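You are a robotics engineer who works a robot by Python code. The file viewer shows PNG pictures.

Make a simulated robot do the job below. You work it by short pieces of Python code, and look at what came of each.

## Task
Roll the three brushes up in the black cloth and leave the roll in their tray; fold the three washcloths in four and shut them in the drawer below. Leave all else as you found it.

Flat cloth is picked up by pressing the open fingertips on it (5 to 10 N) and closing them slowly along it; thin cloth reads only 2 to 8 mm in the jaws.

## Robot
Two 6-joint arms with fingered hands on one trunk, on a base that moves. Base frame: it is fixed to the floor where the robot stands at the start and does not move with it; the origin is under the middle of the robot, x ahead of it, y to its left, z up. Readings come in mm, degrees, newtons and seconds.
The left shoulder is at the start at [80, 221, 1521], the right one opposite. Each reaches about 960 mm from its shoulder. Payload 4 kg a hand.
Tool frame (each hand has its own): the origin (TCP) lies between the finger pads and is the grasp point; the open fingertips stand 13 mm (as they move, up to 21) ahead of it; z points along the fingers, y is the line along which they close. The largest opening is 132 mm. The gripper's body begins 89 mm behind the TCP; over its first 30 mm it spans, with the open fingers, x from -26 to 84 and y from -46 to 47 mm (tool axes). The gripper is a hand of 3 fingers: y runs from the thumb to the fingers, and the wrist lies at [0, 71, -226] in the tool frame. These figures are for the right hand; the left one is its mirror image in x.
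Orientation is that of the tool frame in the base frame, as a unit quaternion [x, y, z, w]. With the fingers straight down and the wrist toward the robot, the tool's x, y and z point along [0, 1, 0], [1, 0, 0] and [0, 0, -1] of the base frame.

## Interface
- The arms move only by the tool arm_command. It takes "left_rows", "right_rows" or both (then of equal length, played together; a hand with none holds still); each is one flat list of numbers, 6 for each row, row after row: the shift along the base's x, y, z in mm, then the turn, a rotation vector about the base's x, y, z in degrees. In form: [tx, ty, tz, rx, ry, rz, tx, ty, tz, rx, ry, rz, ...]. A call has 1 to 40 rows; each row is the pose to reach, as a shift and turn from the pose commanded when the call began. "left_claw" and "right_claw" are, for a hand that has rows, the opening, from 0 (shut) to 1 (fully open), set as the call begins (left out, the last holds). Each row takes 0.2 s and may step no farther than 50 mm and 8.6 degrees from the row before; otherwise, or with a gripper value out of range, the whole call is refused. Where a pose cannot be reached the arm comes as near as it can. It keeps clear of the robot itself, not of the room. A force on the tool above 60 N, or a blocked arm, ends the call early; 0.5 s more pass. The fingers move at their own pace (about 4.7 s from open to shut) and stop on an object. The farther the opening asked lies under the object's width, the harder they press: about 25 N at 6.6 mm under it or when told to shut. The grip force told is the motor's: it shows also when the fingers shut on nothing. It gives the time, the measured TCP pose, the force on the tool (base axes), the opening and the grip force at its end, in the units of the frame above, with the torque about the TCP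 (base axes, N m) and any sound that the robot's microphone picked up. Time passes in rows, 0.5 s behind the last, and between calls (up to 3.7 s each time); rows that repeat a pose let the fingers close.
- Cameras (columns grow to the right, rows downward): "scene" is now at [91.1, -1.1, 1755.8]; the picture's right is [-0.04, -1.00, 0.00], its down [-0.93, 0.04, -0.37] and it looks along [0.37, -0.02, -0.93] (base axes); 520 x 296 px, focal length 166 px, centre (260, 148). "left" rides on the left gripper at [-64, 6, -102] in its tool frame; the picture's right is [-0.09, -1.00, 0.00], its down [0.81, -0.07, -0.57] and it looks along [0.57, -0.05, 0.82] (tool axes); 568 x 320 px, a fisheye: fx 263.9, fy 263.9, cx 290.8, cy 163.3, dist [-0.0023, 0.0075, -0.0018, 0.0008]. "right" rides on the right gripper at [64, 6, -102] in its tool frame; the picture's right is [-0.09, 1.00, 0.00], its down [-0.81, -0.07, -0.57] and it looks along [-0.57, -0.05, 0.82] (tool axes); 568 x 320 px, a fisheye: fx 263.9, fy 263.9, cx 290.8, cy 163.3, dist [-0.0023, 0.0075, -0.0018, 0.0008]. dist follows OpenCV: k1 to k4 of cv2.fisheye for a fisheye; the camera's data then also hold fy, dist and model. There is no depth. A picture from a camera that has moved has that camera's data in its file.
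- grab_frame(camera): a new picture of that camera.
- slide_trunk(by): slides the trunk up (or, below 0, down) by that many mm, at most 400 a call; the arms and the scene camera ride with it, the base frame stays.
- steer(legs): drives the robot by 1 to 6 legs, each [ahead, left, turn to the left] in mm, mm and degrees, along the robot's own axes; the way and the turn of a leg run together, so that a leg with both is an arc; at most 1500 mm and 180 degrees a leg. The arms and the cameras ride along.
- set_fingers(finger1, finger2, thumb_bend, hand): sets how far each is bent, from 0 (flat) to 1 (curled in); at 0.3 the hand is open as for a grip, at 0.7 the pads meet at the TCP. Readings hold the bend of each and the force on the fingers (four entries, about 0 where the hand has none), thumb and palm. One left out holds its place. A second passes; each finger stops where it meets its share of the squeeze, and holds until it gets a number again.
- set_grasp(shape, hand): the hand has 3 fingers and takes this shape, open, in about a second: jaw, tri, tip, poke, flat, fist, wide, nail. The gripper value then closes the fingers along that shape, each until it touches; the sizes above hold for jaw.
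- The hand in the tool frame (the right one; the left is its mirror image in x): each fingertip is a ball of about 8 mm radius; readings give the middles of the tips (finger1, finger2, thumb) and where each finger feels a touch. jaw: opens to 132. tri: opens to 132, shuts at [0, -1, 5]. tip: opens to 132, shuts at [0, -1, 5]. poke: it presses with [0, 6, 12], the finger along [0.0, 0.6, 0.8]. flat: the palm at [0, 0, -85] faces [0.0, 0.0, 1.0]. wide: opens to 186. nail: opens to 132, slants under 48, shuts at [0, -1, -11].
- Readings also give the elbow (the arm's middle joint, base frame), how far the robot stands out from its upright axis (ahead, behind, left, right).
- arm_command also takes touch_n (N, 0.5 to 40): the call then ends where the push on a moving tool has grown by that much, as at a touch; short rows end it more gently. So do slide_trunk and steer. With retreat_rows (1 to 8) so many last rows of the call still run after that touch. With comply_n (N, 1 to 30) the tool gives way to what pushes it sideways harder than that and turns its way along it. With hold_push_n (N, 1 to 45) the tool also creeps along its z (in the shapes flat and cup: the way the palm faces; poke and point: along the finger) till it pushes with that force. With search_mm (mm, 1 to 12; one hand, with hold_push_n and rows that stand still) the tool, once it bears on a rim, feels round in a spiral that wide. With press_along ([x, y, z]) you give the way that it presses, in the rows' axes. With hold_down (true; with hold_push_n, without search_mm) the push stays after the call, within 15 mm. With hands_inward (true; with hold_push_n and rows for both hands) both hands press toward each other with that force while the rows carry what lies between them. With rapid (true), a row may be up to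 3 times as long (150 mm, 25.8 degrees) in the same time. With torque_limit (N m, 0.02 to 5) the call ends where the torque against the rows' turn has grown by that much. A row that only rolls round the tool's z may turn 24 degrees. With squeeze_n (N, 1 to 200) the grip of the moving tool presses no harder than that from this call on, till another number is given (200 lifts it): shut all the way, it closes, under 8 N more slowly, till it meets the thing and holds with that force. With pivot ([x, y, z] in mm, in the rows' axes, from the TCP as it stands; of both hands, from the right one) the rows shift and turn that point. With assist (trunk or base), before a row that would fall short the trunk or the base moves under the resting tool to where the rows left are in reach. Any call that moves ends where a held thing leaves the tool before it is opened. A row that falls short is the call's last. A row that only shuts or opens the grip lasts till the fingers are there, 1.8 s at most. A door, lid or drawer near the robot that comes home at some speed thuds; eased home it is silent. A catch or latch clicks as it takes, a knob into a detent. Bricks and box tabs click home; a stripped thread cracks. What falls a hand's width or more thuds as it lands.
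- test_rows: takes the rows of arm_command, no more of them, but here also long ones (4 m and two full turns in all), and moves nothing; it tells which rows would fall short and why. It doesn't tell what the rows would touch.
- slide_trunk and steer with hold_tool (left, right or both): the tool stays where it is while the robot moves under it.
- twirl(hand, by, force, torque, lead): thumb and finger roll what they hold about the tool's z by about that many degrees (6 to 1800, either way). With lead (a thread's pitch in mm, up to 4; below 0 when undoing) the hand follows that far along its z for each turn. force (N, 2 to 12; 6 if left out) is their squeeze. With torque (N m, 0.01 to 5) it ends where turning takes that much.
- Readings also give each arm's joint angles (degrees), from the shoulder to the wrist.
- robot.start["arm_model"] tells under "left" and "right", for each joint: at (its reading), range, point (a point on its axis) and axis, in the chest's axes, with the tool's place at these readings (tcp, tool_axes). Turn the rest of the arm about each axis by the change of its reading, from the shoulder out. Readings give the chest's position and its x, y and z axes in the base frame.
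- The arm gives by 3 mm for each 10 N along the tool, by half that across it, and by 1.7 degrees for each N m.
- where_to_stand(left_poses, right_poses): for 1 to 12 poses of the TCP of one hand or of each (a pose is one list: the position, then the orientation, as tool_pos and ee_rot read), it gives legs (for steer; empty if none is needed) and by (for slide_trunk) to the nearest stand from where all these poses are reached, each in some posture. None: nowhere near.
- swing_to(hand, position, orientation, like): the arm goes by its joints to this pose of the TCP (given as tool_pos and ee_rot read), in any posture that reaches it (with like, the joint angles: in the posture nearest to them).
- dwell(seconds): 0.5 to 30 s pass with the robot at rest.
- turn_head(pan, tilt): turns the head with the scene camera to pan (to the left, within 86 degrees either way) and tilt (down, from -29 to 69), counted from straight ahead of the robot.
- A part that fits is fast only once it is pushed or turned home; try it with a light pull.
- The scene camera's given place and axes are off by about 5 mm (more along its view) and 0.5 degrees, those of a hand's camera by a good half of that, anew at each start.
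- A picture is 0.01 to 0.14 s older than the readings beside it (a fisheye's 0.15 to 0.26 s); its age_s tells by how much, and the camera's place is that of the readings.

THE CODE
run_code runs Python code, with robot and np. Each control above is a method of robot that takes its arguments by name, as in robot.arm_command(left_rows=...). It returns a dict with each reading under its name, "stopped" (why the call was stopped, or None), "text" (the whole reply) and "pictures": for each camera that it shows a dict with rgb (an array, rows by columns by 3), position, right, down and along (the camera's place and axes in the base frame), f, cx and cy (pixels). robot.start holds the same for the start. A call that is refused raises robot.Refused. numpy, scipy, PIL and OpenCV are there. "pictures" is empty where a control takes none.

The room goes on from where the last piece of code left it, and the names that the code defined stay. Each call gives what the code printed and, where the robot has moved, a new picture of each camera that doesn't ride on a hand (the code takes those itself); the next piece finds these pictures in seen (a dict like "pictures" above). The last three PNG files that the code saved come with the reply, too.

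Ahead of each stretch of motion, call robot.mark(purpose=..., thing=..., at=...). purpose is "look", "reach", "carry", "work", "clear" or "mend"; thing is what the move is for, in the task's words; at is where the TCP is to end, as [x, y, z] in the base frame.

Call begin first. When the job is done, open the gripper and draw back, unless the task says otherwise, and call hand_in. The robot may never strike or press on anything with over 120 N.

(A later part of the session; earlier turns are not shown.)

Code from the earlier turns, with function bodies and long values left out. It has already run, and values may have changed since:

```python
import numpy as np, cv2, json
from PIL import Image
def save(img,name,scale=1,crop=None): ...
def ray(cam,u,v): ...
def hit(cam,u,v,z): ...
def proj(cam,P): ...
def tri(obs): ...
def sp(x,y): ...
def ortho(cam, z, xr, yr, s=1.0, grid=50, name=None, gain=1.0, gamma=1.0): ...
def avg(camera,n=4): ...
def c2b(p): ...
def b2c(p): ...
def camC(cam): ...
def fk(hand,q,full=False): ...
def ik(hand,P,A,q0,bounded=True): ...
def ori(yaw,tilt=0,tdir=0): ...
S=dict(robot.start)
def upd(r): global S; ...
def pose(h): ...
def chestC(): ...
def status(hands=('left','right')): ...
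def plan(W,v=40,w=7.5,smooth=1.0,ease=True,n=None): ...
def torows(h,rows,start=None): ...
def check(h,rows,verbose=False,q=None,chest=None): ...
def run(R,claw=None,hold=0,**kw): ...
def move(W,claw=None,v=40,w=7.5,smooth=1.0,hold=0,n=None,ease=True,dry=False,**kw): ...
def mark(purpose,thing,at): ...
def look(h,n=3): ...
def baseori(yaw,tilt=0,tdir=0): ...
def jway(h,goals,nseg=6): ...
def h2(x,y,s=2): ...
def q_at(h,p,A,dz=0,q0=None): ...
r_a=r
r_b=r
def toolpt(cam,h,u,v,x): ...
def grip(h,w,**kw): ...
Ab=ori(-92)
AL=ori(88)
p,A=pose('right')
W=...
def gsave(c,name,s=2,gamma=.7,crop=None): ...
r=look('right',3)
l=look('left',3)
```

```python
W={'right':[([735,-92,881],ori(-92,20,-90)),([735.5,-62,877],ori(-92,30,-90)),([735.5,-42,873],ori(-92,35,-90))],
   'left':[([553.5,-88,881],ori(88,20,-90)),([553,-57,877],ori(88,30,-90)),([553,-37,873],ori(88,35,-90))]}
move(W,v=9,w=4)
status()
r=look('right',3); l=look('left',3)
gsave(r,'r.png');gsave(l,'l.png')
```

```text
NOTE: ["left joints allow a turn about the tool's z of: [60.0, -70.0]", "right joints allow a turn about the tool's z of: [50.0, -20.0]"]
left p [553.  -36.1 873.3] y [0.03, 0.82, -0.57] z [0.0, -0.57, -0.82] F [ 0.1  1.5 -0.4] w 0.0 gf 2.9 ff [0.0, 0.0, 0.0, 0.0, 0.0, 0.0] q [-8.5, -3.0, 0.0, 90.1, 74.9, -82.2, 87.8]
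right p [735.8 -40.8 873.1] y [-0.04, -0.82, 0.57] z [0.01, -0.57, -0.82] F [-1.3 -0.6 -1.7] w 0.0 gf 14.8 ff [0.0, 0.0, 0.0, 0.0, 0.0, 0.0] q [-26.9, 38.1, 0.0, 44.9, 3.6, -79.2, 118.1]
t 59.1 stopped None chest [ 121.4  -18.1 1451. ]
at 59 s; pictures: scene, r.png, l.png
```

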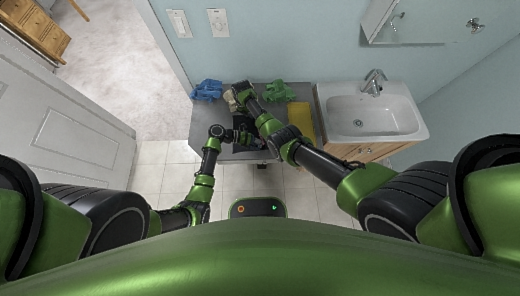

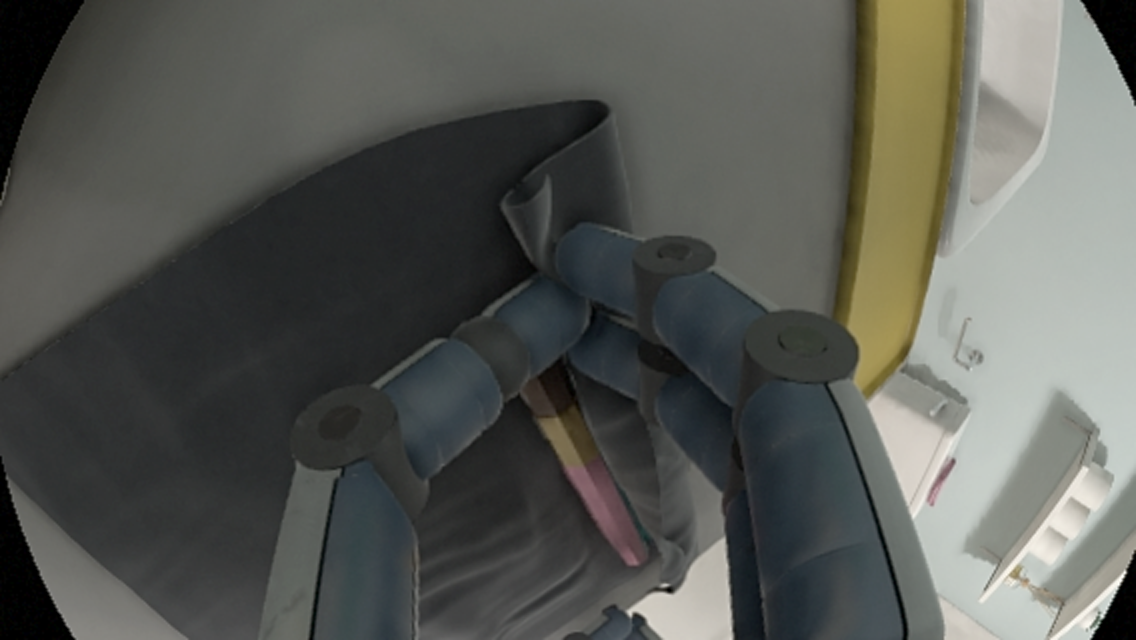

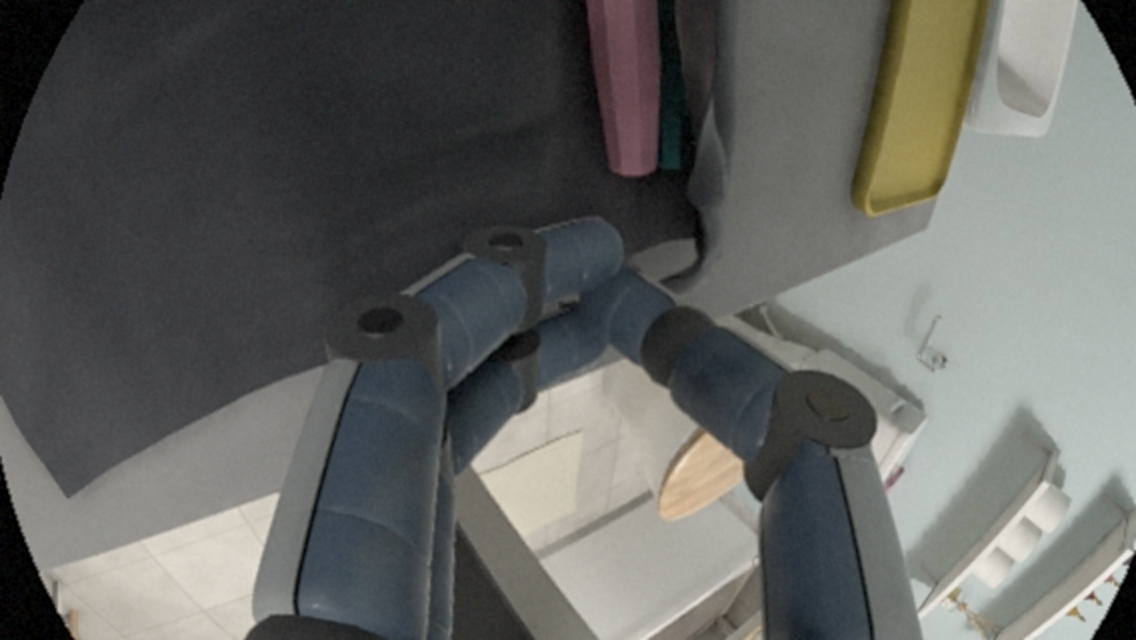

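```python
print(S['left_fingertips'],S['right_fingertips'],S['left_bend'],S['right_bend'])
r=look('right',6); l=look('left',6)
gsave(r,'r.png',5,.6,(230,130,400,320));gsave(l,'l.png',5,.6,(260,0,430,180))
ortho(r,850,(490,790),(-200,0),3,name='o.png',grid=10,gamma=.6)
ortho(l,850,(490,790),(-200,0),3,name='o2.png',grid=10,gamma=.6)
Image.fromarray(np.hstack([np.array(Image.open('o.png')),np.array(Image.open('o2.png'))])).save('o3.png')
gsave(r,'r.png',5,.6,(230,130,400,320));gsave(l,'l.png',5,.6,(260,0,430,180))
```

```text
[[-12.0, 3.4, 4.7], [12.2, 3.9, 4.9], [0.4, -4.4, 4.0]] [[12.2, 3.4, 6.7], [-11.4, 3.5, 6.2], [-0.3, -7.5, 3.6]] [0.72, 0.72, 0.7] [0.71, 0.71, 0.7]
at 60 s; pictures: o3.png, r.png, l.png
```

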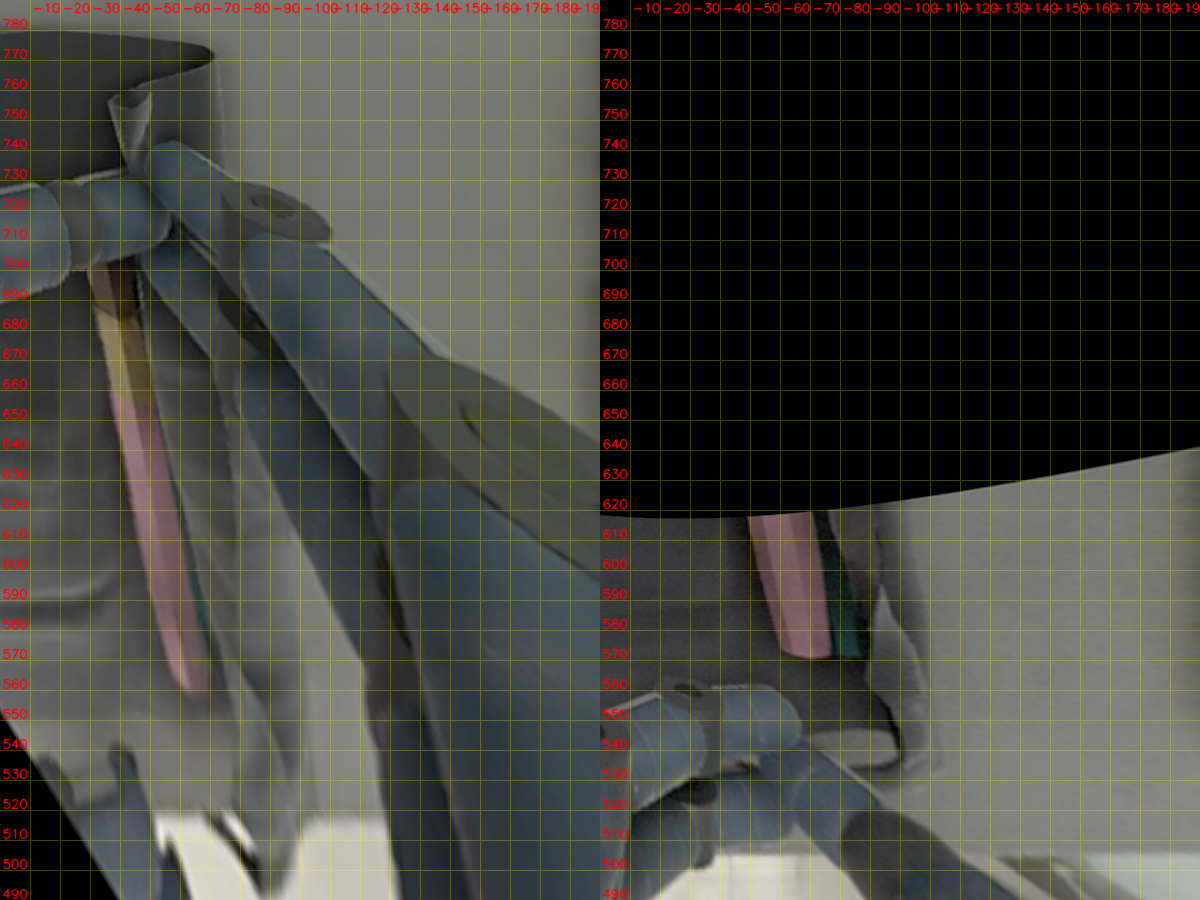

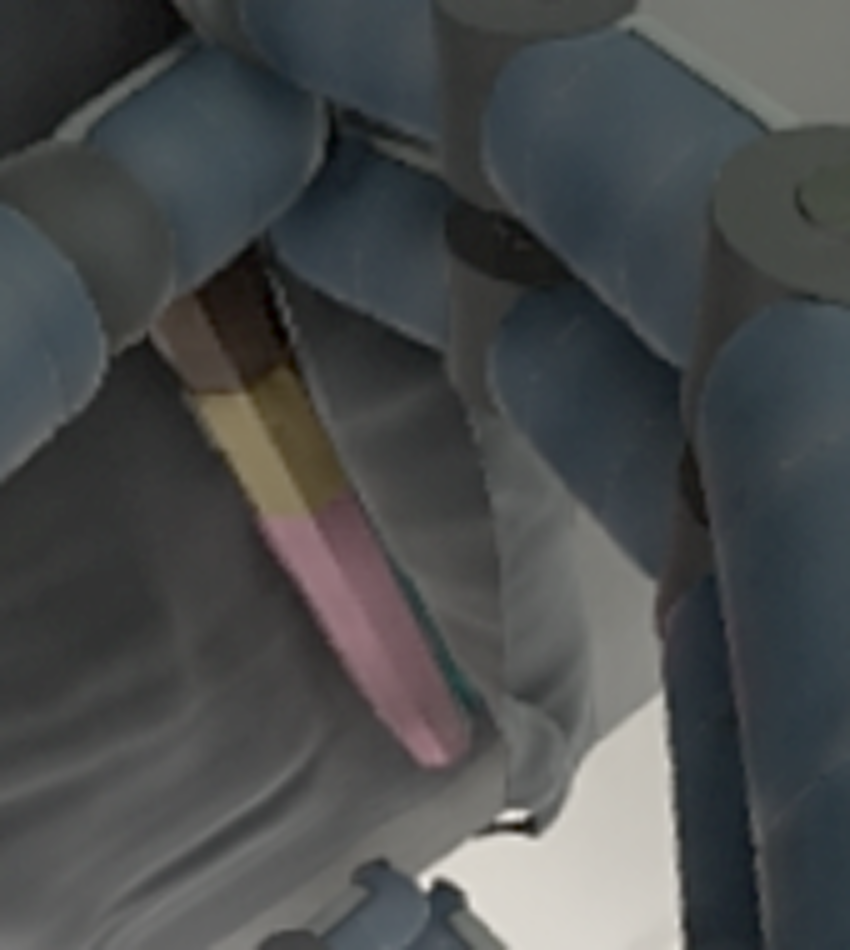

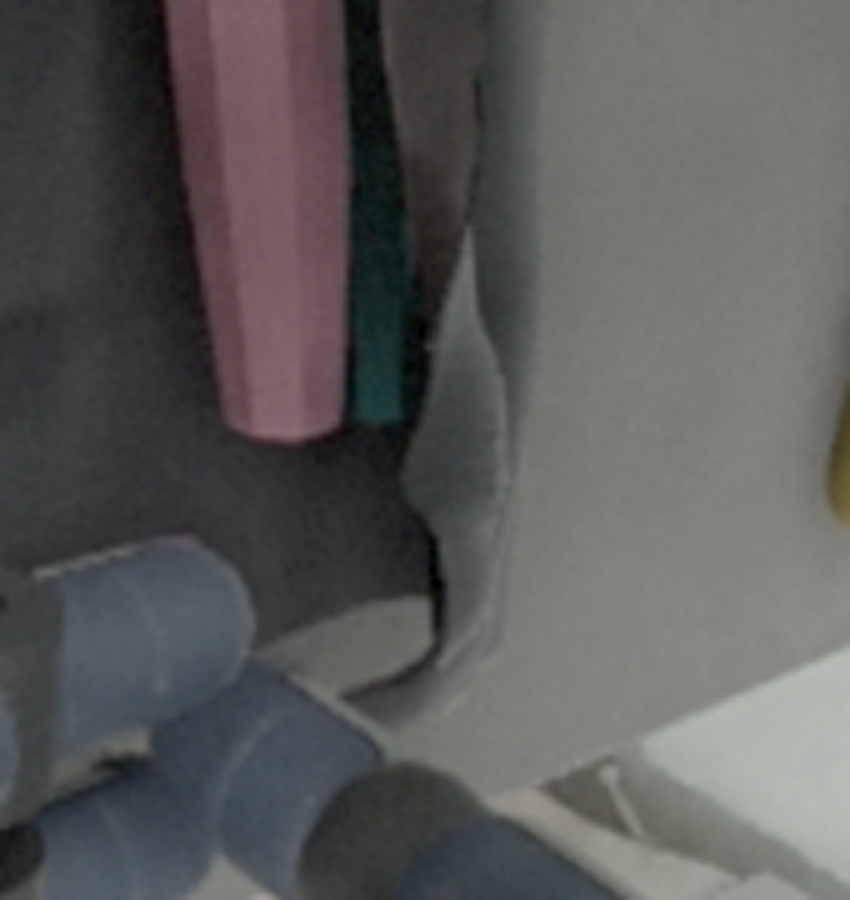

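```python
def zp(x,y,crop,s): return ((x+.5)/s-.5+crop[0],(y+.5)/s-.5+crop[1])
cl=(260,0);cr=(230,130)
for a_,b_ in [((345,697),(480,828)),((403,480),(497,715)),((468,230),(505,690)),((290,440),(440,765)),((440,660),(535,812)),((430,597),(500,750)),((505,400),(562,735))]:
    print(a_,b_,tri([(l,*zp(*a_,cl,5)),(r,*zp(*b_,cr,5))]))
print(l['position'],r['position'])
for a_ in [(345,697),(403,480),(468,230),(505,400),(440,660),(430,597),(490,640)]:
    print(a_,[hit(l,*zp(*a_,cl,5),z) for z in (843,855,865)])
s=look('scene',6); ortho(s,855,(480,860),(-260,200),2.5,name='o.png',gamma=.6)
```

```text
(345, 697) (480, 828) (array([547.8, -63.9, 864.3]), [3.7, 3.7])
(403, 480) (497, 715) (array([568. , -77.1, 855.2]), [4.0, 4.0])
(468, 230) (505, 690) (array([599. , -69.8, 866.5]), [3.6, 3.6])
(290, 440) (440, 765) (array([575.6, -58.3, 858.8]), [2.4, 2.4])
(440, 660) (535, 812) (array([553.1, -72.4, 870.5]), [2.9, 2.9])
(430, 597) (500, 750) (array([555.7, -77.6, 858.5]), [6.4, 6.4])
(505, 400) (562, 735) (array([581.9, -76.5, 871.4]), [1.6, 1.6])
[616.4  24.5 955.1] [799.4  10.6 961.4]
(345, 697) [array([528.4, -91.1, 843. ]), array([537.8, -78.8, 855. ]), array([545.7, -68.5, 865. ])]
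(403, 480) [array([559.8, -96. , 843. ]), array([565.9, -83.1, 855. ]), array([570.9, -72.4, 865. ])]
(468, 230) [array([ 593.1, -101.6,  843. ]), array([595.6, -88.1, 855. ]), array([597.7, -76.8, 865. ])]
(505, 400) [array([ 569.3, -114. ,  843. ]), array([574.4, -99.2, 855. ]), array([578.6, -86.8, 865. ])]
(440, 660) [array([ 529.7, -109.9,  843. ]), array([539. , -95.5, 855. ]), array([546.7, -83.5, 865. ])]
(430, 597) [array([ 540.9, -105.2,  843. ]), array([549. , -91.3, 855. ]), array([555.8, -79.7, 865. ])]
(490, 640) [array([ 530.6, -120.7,  843. ]), array([ 539.8, -105.2,  855. ]), array([547.4, -92.2, 865. ])]
at 60 s; pictures: o.png
```

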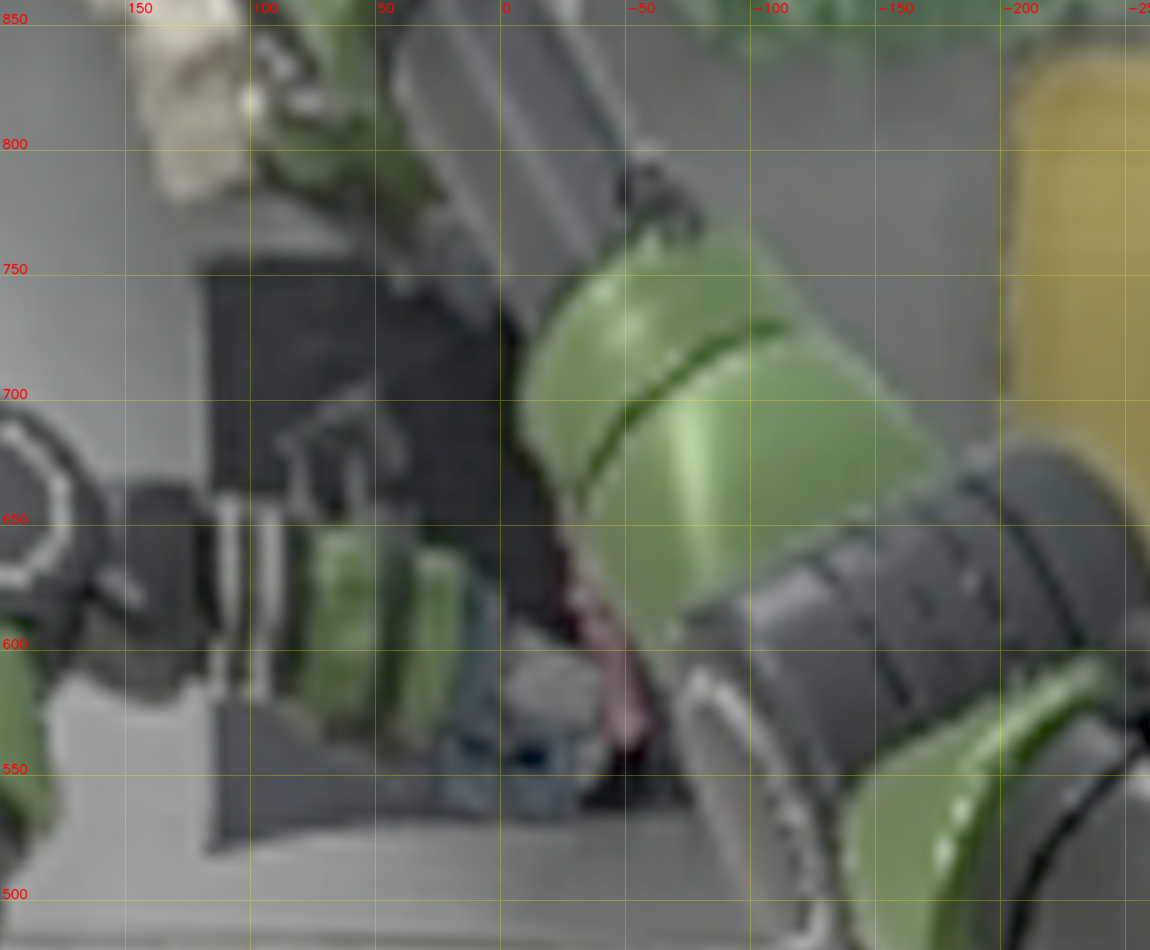

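```python
PICS=[('right',r_a),('right',r_b),('right',r),('left',l)]
def look2(n=3,hands=('right','left'),gamma=.7):
    global r,l
    for h in hands:
        c=look(h,n); c['pose']=pose(h); PICS.append((h,c))
        if h=='right': r=c
        else: l=c
        gsave(c,h[0]+'.png',2,gamma)
A35=ori(88,35,-90)
mark('mend','black cloth',[548,-81,866.5])
move({'left':[([549,-50,886],A35),([548,-68,885],A35),([548,-81,866.5],A35)]},claw={'left':27},v=8,smooth=.6,squeeze_n=10)
status(['left'])
look2()
```

```text
NOTE: ["left joints allow a turn about the tool's z of: [80.0, -60.0]"]
left p [548.2 -80.8 866.3] y [0.03, 0.82, -0.58] z [0.0, -0.58, -0.82] F [0.8 3.3 0.3] w 27.5 gf 0.0 ff [0.0, 0.1, 0.0, 0.0, 0.0, 0.0] q [-15.4, -2.1, 0.0, 87.8, 75.7, -75.1, 88.1]
t 62.2 stopped None chest [ 121.6  -18.1 1451. ]
at 62 s; pictures: scene, r.png, l.png
```

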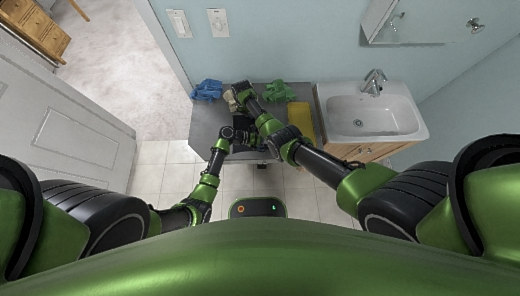

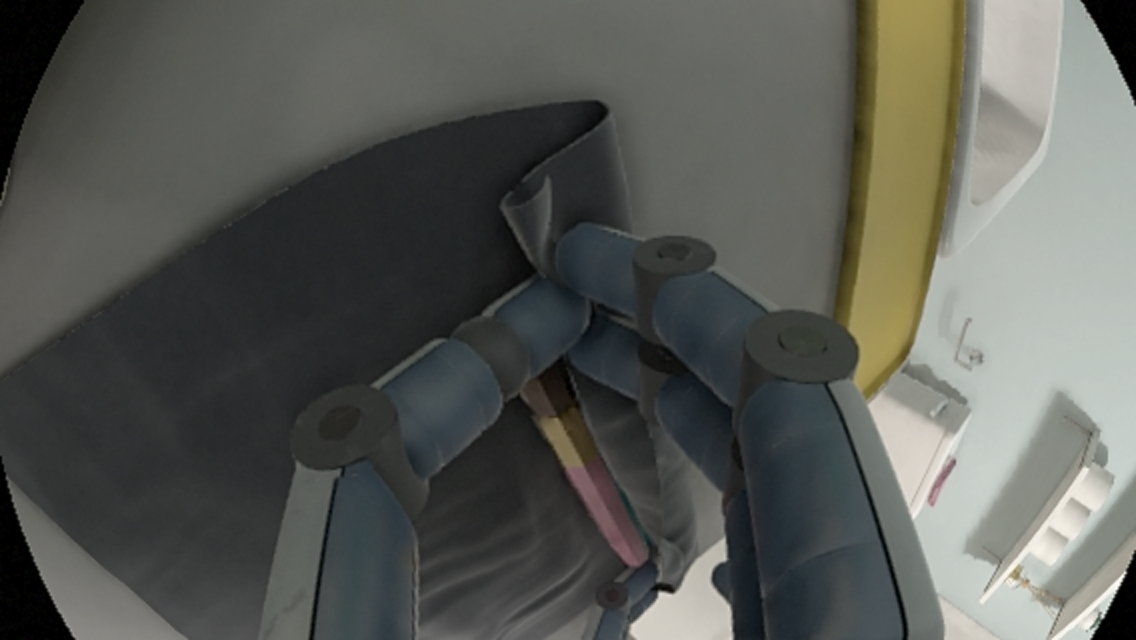

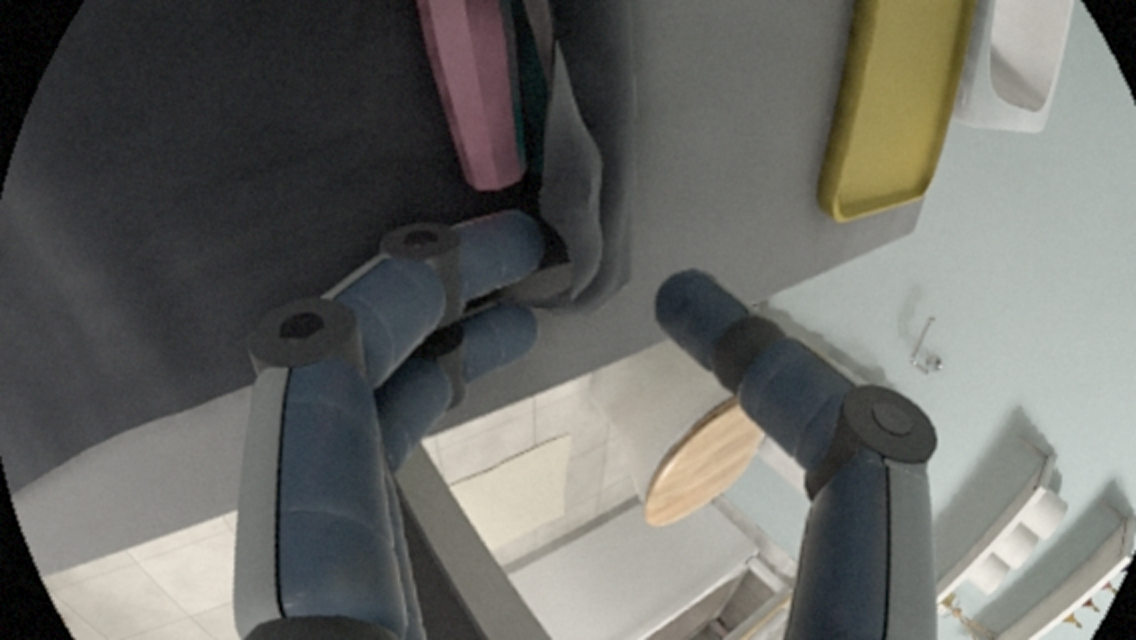

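```python
run({'left':[(np.array(p_,float),A35) for p_ in [[549,-82,866],[551,-84,865],[554,-85,864],[556,-85.5,863.5],[556.5,-86,863.5],[556.5,-86,863.5],[556.5,-86,863.5]]]},claw={'left':0},squeeze_n=10)
status(['left']); print(S['left_fingertips'])
look2()
```

```text
NOTE: ['left_mean force: [-1.06, 1.94, -0.33]', 'right_mean force: [-0.61, -0.78, -1.85]', "left joints allow a turn about the tool's z of: [80.0, -60.0]"]
left p [556.3 -86.1 863.8] y [0.04, 0.82, -0.57] z [-0.0, -0.58, -0.82] F [-0.4  2.3 -0.2] w 0.0 gf 9.2 ff [0.1, 0.0, 0.0, 0.0, 0.0, 0.0] q [-15.8, -0.3, 0.0, 85.4, 75.9, -75.1, 87.5]
t 64.1 stopped None chest [ 121.6  -18.1 1451. ]
[[-11.0, 3.9, 7.2], [12.3, 4.2, 6.8], [0.4, -7.0, 6.1]]
at 64 s; pictures: scene, r.png, l.png
```

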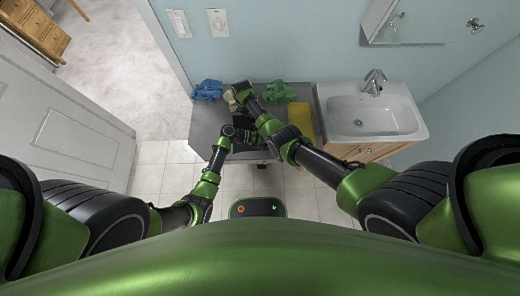

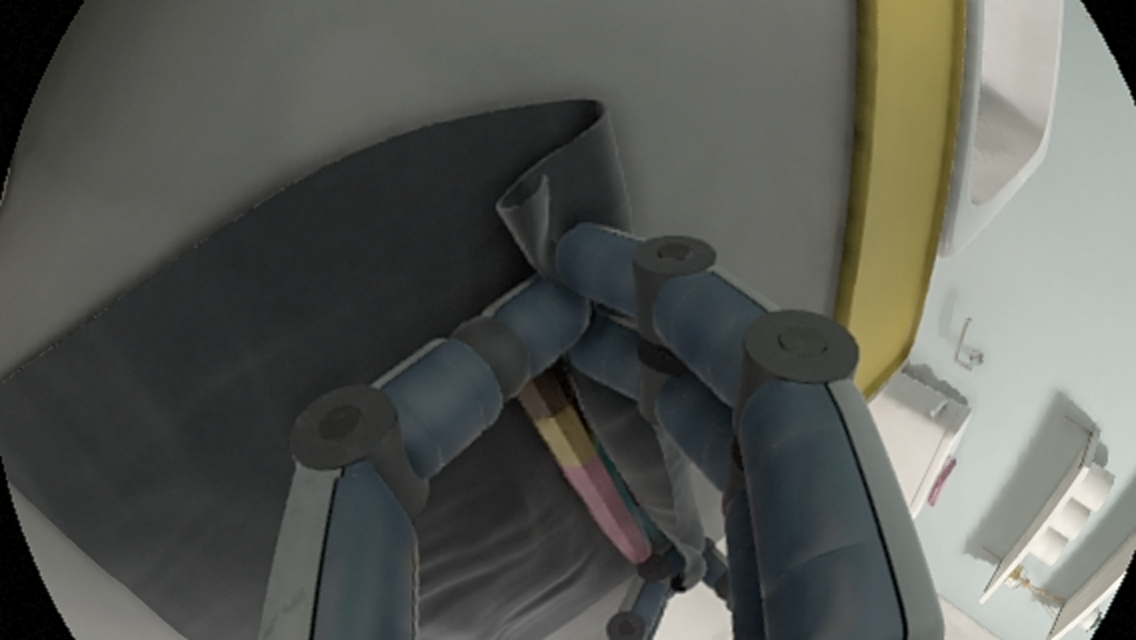

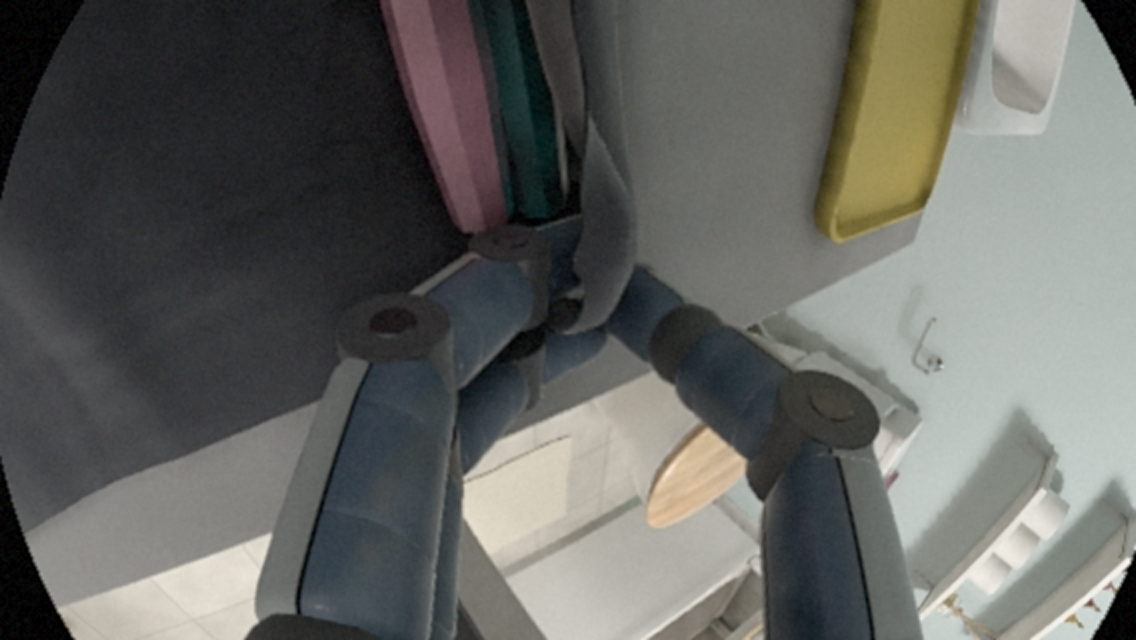

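```python
A35r=ori(-92,35,-90)
mark('work','black cloth',[553,-22,872])
move({'left':[([554,-78,874],A35),([553,-45,875],A35),([553,-22,872],A35)],'right':[([735.5,-40,873],A35r),([735,-38,873],A35r),([734.5,-27,871],A35r)]},v=9,smooth=.8)
status(); print(S['left_fingertips'],S['right_fingertips'])
look2()
```

```text
NOTE: ["left joints allow a turn about the tool's z of: [50.0, -70.0]", "right joints allow a turn about the tool's z of: [50.0, -20.0]"]
left p [553.2 -22.1 871.7] y [0.04, 0.82, -0.58] z [-0.0, -0.58, -0.82] F [ 0.6  1.7 -0.8] w 0.0 gf 9.9 ff [0.0, 0.0, 0.1, 0.1, 0.1, 0.0] q [-6.0, -2.9, 0.0, 89.5, 75.3, -84.9, 86.5]
right p [734.  -27.3 871. ] y [-0.03, -0.82, 0.57] z [-0.0, -0.57, -0.82] F [-0.7 -0.9 -2. ] w 0.0 gf 14.9 ff [0.0, 0.0, 0.0, 0.0, 0.1, 0.1] q [-28.0, 40.0, 0.0, 41.1, 3.8, -77.7, 119.1]
t 66.9 stopped None chest [ 121.6  -17.8 1451. ]
[[-11.8, 2.5, 5.5], [12.7, 2.0, 5.9], [0.8, -5.6, 5.3]] [[12.2, 3.4, 6.7], [-11.4, 3.5, 6.2], [-0.3, -7.5, 3.6]]
at 67 s; pictures: scene, r.png, l.png
```

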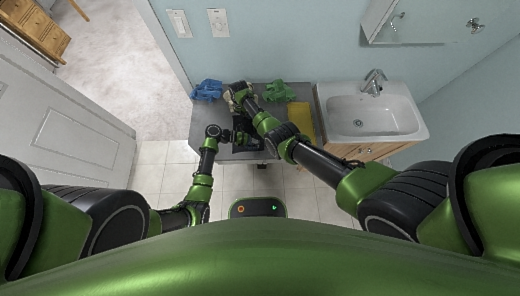

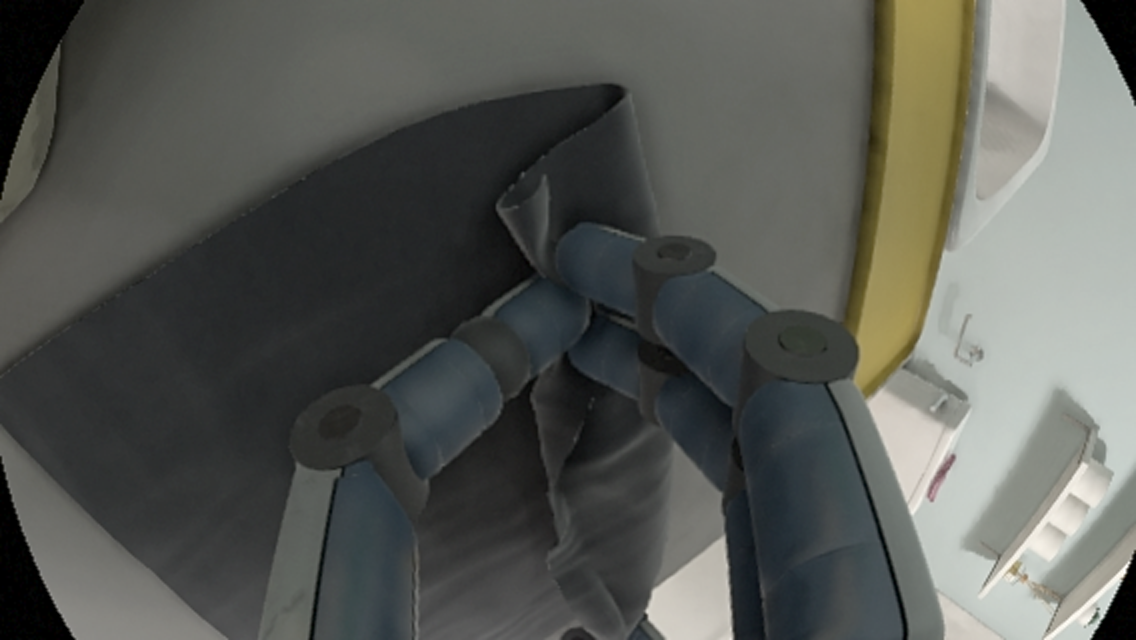

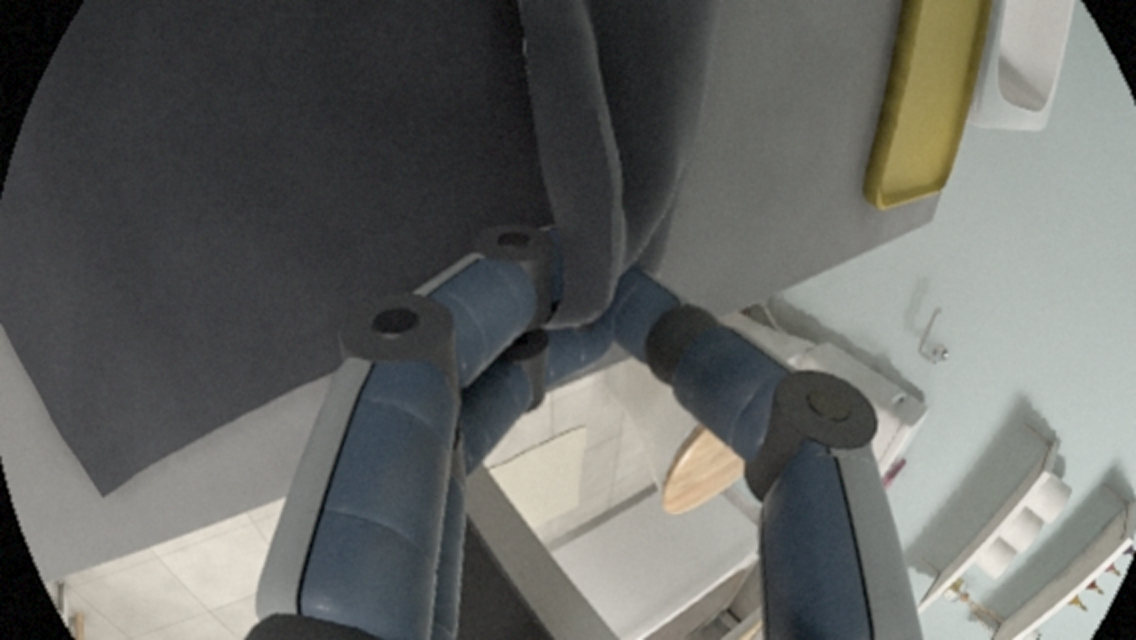

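```python
mark('clear','black cloth',[734,25,900])
W={'left':[([553,-20,871.5],A35),([552,-8,869],ori(88,30,-90)),([550,18,864],ori(88,22,-90)),([550,32,880],ori(88,15,-90)),([555,35,915],ori(88,8,-90))],
   'right':[([734,-25,871],A35r),([734.5,-13,869],ori(-92,30,-90)),([735,14,864],ori(-92,22,-90)),([735,28,880],ori(-92,15,-90)),([738,10,915],ori(-92,5,-90))]}
move(W,claw={'left':22,'right':22},v=[1,7,9,14,20],w=5,smooth=.6,ease=False)
status()
look2()
ortho(r,855,(490,800),(-120,160),3,name='o.png',grid=20,gamma=.6)
```

```text
NOTE: ["left joints allow a turn about the tool's z of: [30.0, -60.0]", "right joints allow a turn about the tool's z of: [50.0, -70.0]"]
left p [554.7  35.4 914.7] y [0.03, 0.99, -0.14] z [0.01, -0.14, -0.99] F [ 0.2  0.5 -0.7] w 22.0 gf 0.0 ff [0.1, 0.0, 0.0, 0.1, 0.0, 0.1] q [-10.6, -2.5, 0.0, 108.0, 47.2, -93.6, 106.8]
right p [737.6   9.1 915.4] y [-0.03, -1.0, 0.09] z [-0.0, -0.09, -1.0] F [-0.6  0.3 -0.3] w 21.8 gf 0.0 ff [0.0, 0.0, 0.1, 0.1, 0.1, 0.1] q [-20.1, 31.0, 0.0, 65.1, 32.5, -82.5, 111.5]
t 69.8 stopped None chest [ 121.5  -17.9 1451. ]
at 70 s; pictures: scene, r.png, l.png, o.png
```

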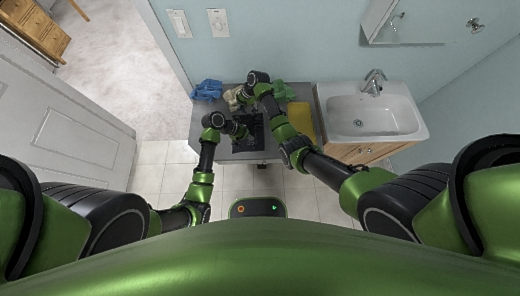

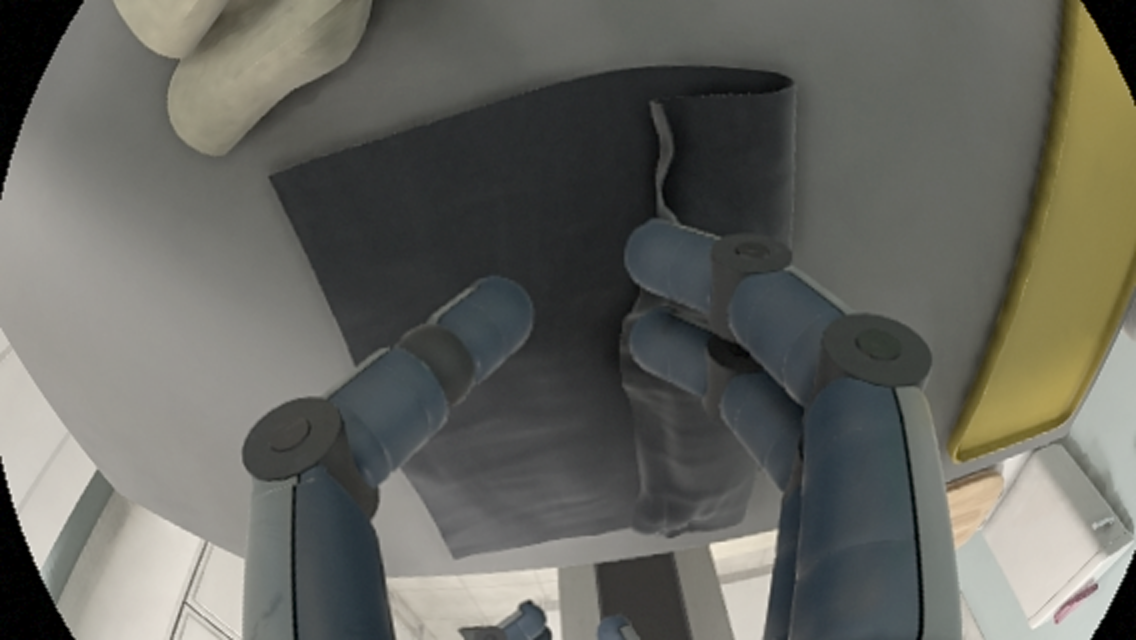

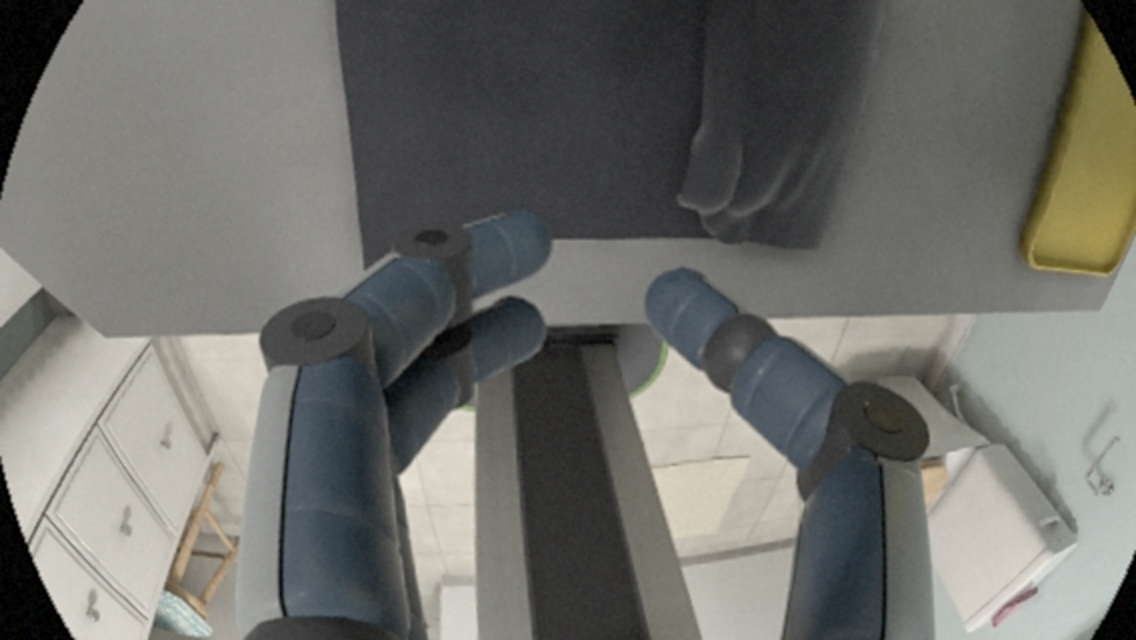

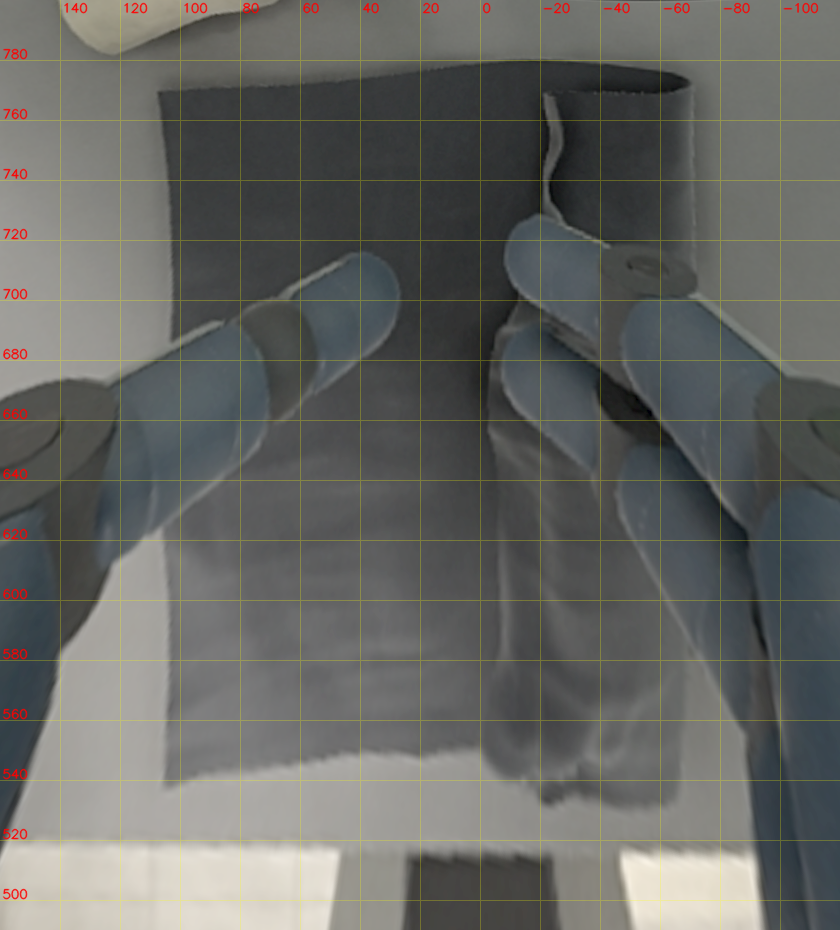

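```python
def two(z,ar,br,s=3,grid=20,gamma=.6,name='o3.png',cams=None):
    ims=[]
    for c in (cams or (r,l)):
        ortho(c,z,ar,br,s,name='tmp.png',grid=grid,gamma=gamma); ims.append(np.array(Image.open('tmp.png')))
    import os; os.remove('tmp.png')
    Image.fromarray(np.hstack(ims)).save(name)
two(841.5,(480,800),(-100,140),2.7)
```

```text
at 70 s; pictures: o3.png
```

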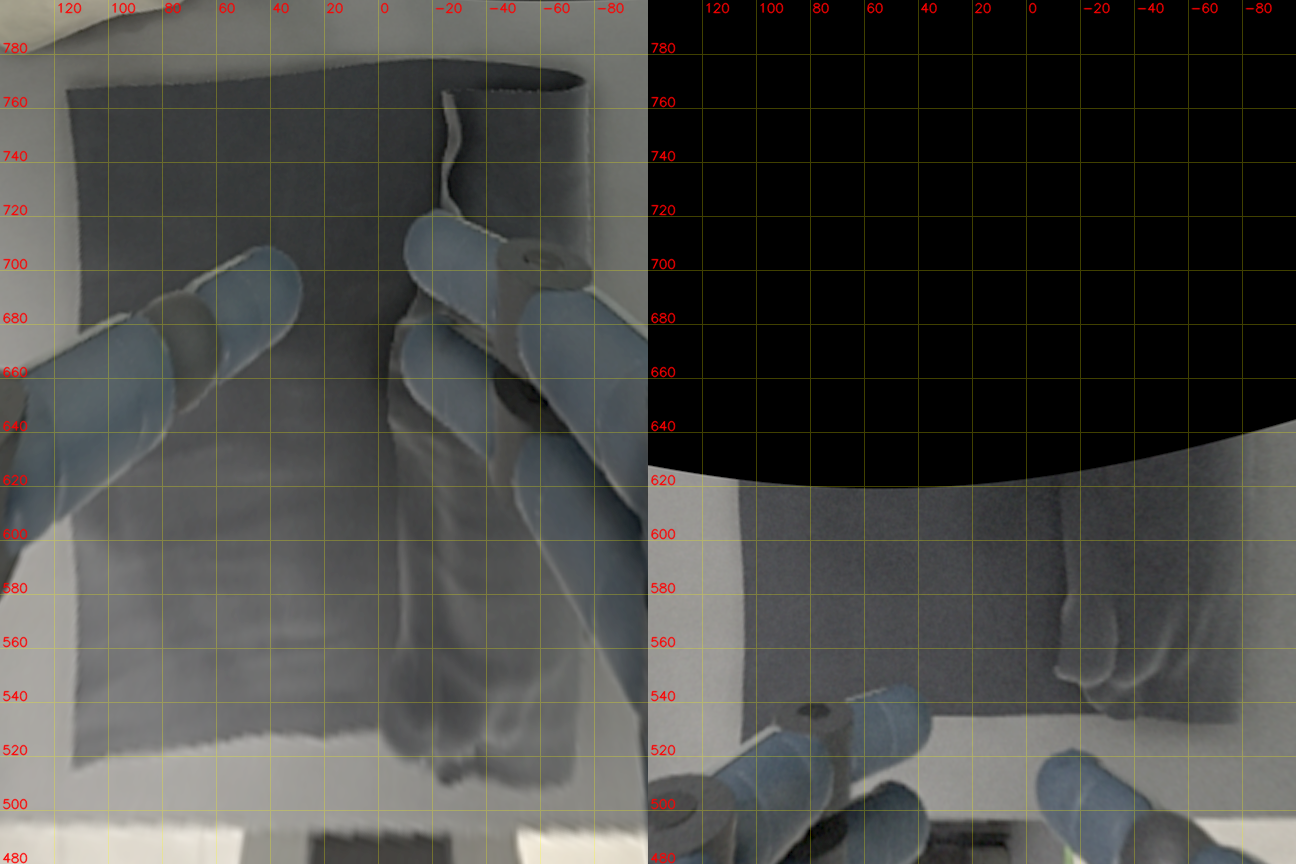

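```python
A90r=ori(-90);A90l=ori(90)
mark('reach','black cloth',[735,83,854])
move({'left':[([557,76,880],A90l),([557,78,857.5],A90l)],'right':[([735,81,880],A90r),([735,83,857.5],A90r)]},claw={'left':35,'right':35},v=[22,11],smooth=.6)
def press_pinch(hands,n=6,sq=7.5,rows=3):
    run({h:[pose(h)]*rows for h in hands},hold_push_n=n)
    run({h:[pose(h)]*4 for h in hands},claw={h:0 for h in hands},hold_push_n=n,squeeze_n=sq)
    for h in hands: print(h,pose(h)[0],'w',S[h+'_gripper_width'],'gf',S[h+'_finger_force'],S[h+'_fingertips'])
mark('work','black cloth',[735,83,854])
press_pinch(['left','right'])
status()
look2()
```

```text
NOTE: ["left joints allow a turn about the tool's z of: [40.0, -60.0]", "right joints allow a turn about the tool's z of: [50.0, -20.0]"]
NOTE: ['left_mean force: [-0.03, 0.2, 2.27]', 'right_mean force: [0.99, -0.23, 2.04]', 'right_touch: [-, -, [-4.9, -28.6, 13.4]]', "left joints allow a turn about the tool's z of: [40.0, -60.0]", "right joints allow a turn about the tool's z of: [50.0, -20.0]"]
NOTE: ['left_mean force: [1.66, 0.09, 5.05]', 'right_mean force: [-1.92, 0.08, 5.79]', 'right_touch: [-, -, [-2.0, -6.4, 14.1]]', "left joints allow a turn about the tool's z of: [40.0, -60.0]", "right joints allow a turn about the tool's z of: [50.0, -20.0]"]
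left [557.8  76.8 855.3] w 0.0 gf 7.4 [[-11.3, 6.4, 6.0], [11.5, 5.1, 5.5], [0.6, -5.9, 5.4]]
right [735.7  84.1 855.2] w 0.0 gf 7.6 [[12.2, 5.0, 6.5], [-11.6, 4.7, 5.8], [0.2, -5.2, 4.8]]
left p [557.8  76.8 855.3] y [0.0, 1.0, -0.0] z [0.0, -0.0, -1.0] F [ 2.1 -0.6  6.5] w 0.0 gf 7.4 ff [0.0, 0.0, 0.0, 0.1, 0.0, 0.0] q [-8.7, -3.0, 0.0, 100.5, 39.6, -90.1, 101.2]
right p [735.7  84.1 855.2] y [-0.01, -1.0, -0.0] z [0.0, 0.0, -1.0] F [-1.5  0.4  5.3] w 0.0 gf 7.6 ff [0.1, 0.1, 0.1, 0.1, 3.0, 0.0] q [-25.2, 38.0, 0.0, 41.9, 39.5, -65.6, 103.3]
t 75.9 stopped None chest [ 120.2  -18.3 1451. ]
at 76 s; pictures: scene, r.png, l.png
```

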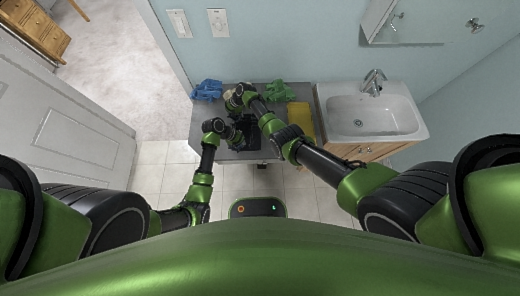

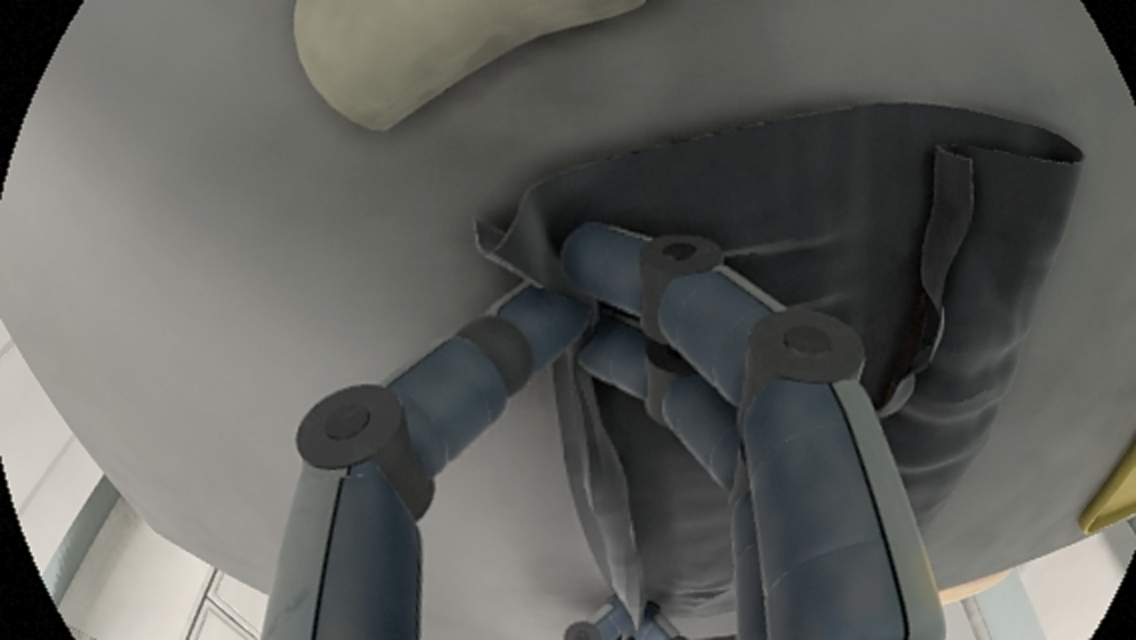

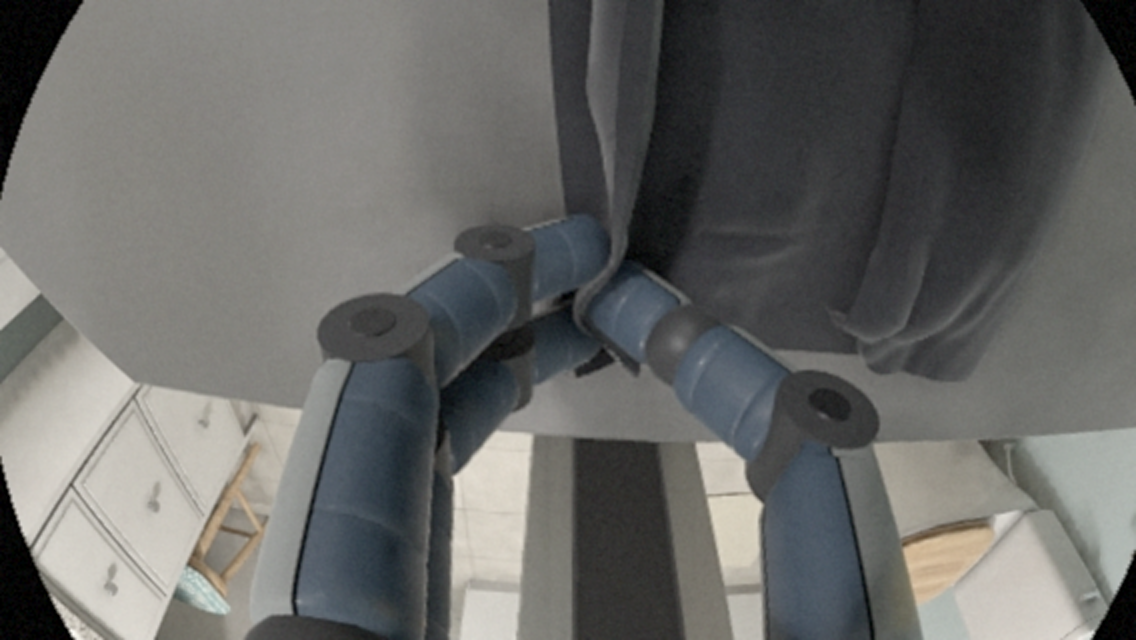

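```python
two(850,(480,800),(-100,140),2.7,name='o0.png')
def both(b,z,lean,db=6):
    return ([557.5,b-db/2,z],ori(90,lean,-90)),([735.5,b+db/2,z],ori(-90,lean,-90))
pts=[both(78,872,0),both(58,905,0),both(25,926,0),both(-15,932,-4,4)]
mark('work','black cloth',[735,-100,872])
move({'left':[p[0] for p in pts],'right':[p[1] for p in pts]},v=14,squeeze_n=10,claw={'left':0,'right':0})
status(); print(S['left_fingertips'],S['right_fingertips'])
look2()
```

```text
NOTE: ["left joints allow a turn about the tool's z of: [30.0, -50.0]", "right joints allow a turn about the tool's z of: [60.0, -60.0]"]
left p [557.1 -17.2 929.5] y [-0.0, 1.0, 0.07] z [-0.0, 0.07, -1.0] F [ 1.1 -0.1 -0.7] w 0.0 gf 10.4 ff [0.0, 0.0, 0.0, 0.0, 0.0, 0.0] q [-24.9, 3.2, 0.0, 106.9, 32.1, -92.6, 121.4]
right p [734.7 -13.6 928.7] y [0.0, -1.0, -0.07] z [-0.0, 0.07, -1.0] F [ 0.1  0.1 -0.4] w 0.0 gf 9.9 ff [0.0, 0.0, 0.1, 0.1, 0.1, 0.1] q [-14.5, 27.8, 0.0, 70.8, 42.5, -86.3, 106.3]
t 79.4 stopped None chest [ 121.6  -18.8 1451. ]
[[-11.3, 6.4, 6.0], [11.5, 5.1, 5.5], [0.6, -5.9, 5.4]] [[12.2, 5.0, 6.5], [-11.6, 4.7, 5.8], [0.2, -5.2, 4.8]]
at 79 s; pictures: scene, o0.png, r.png, l.png
```

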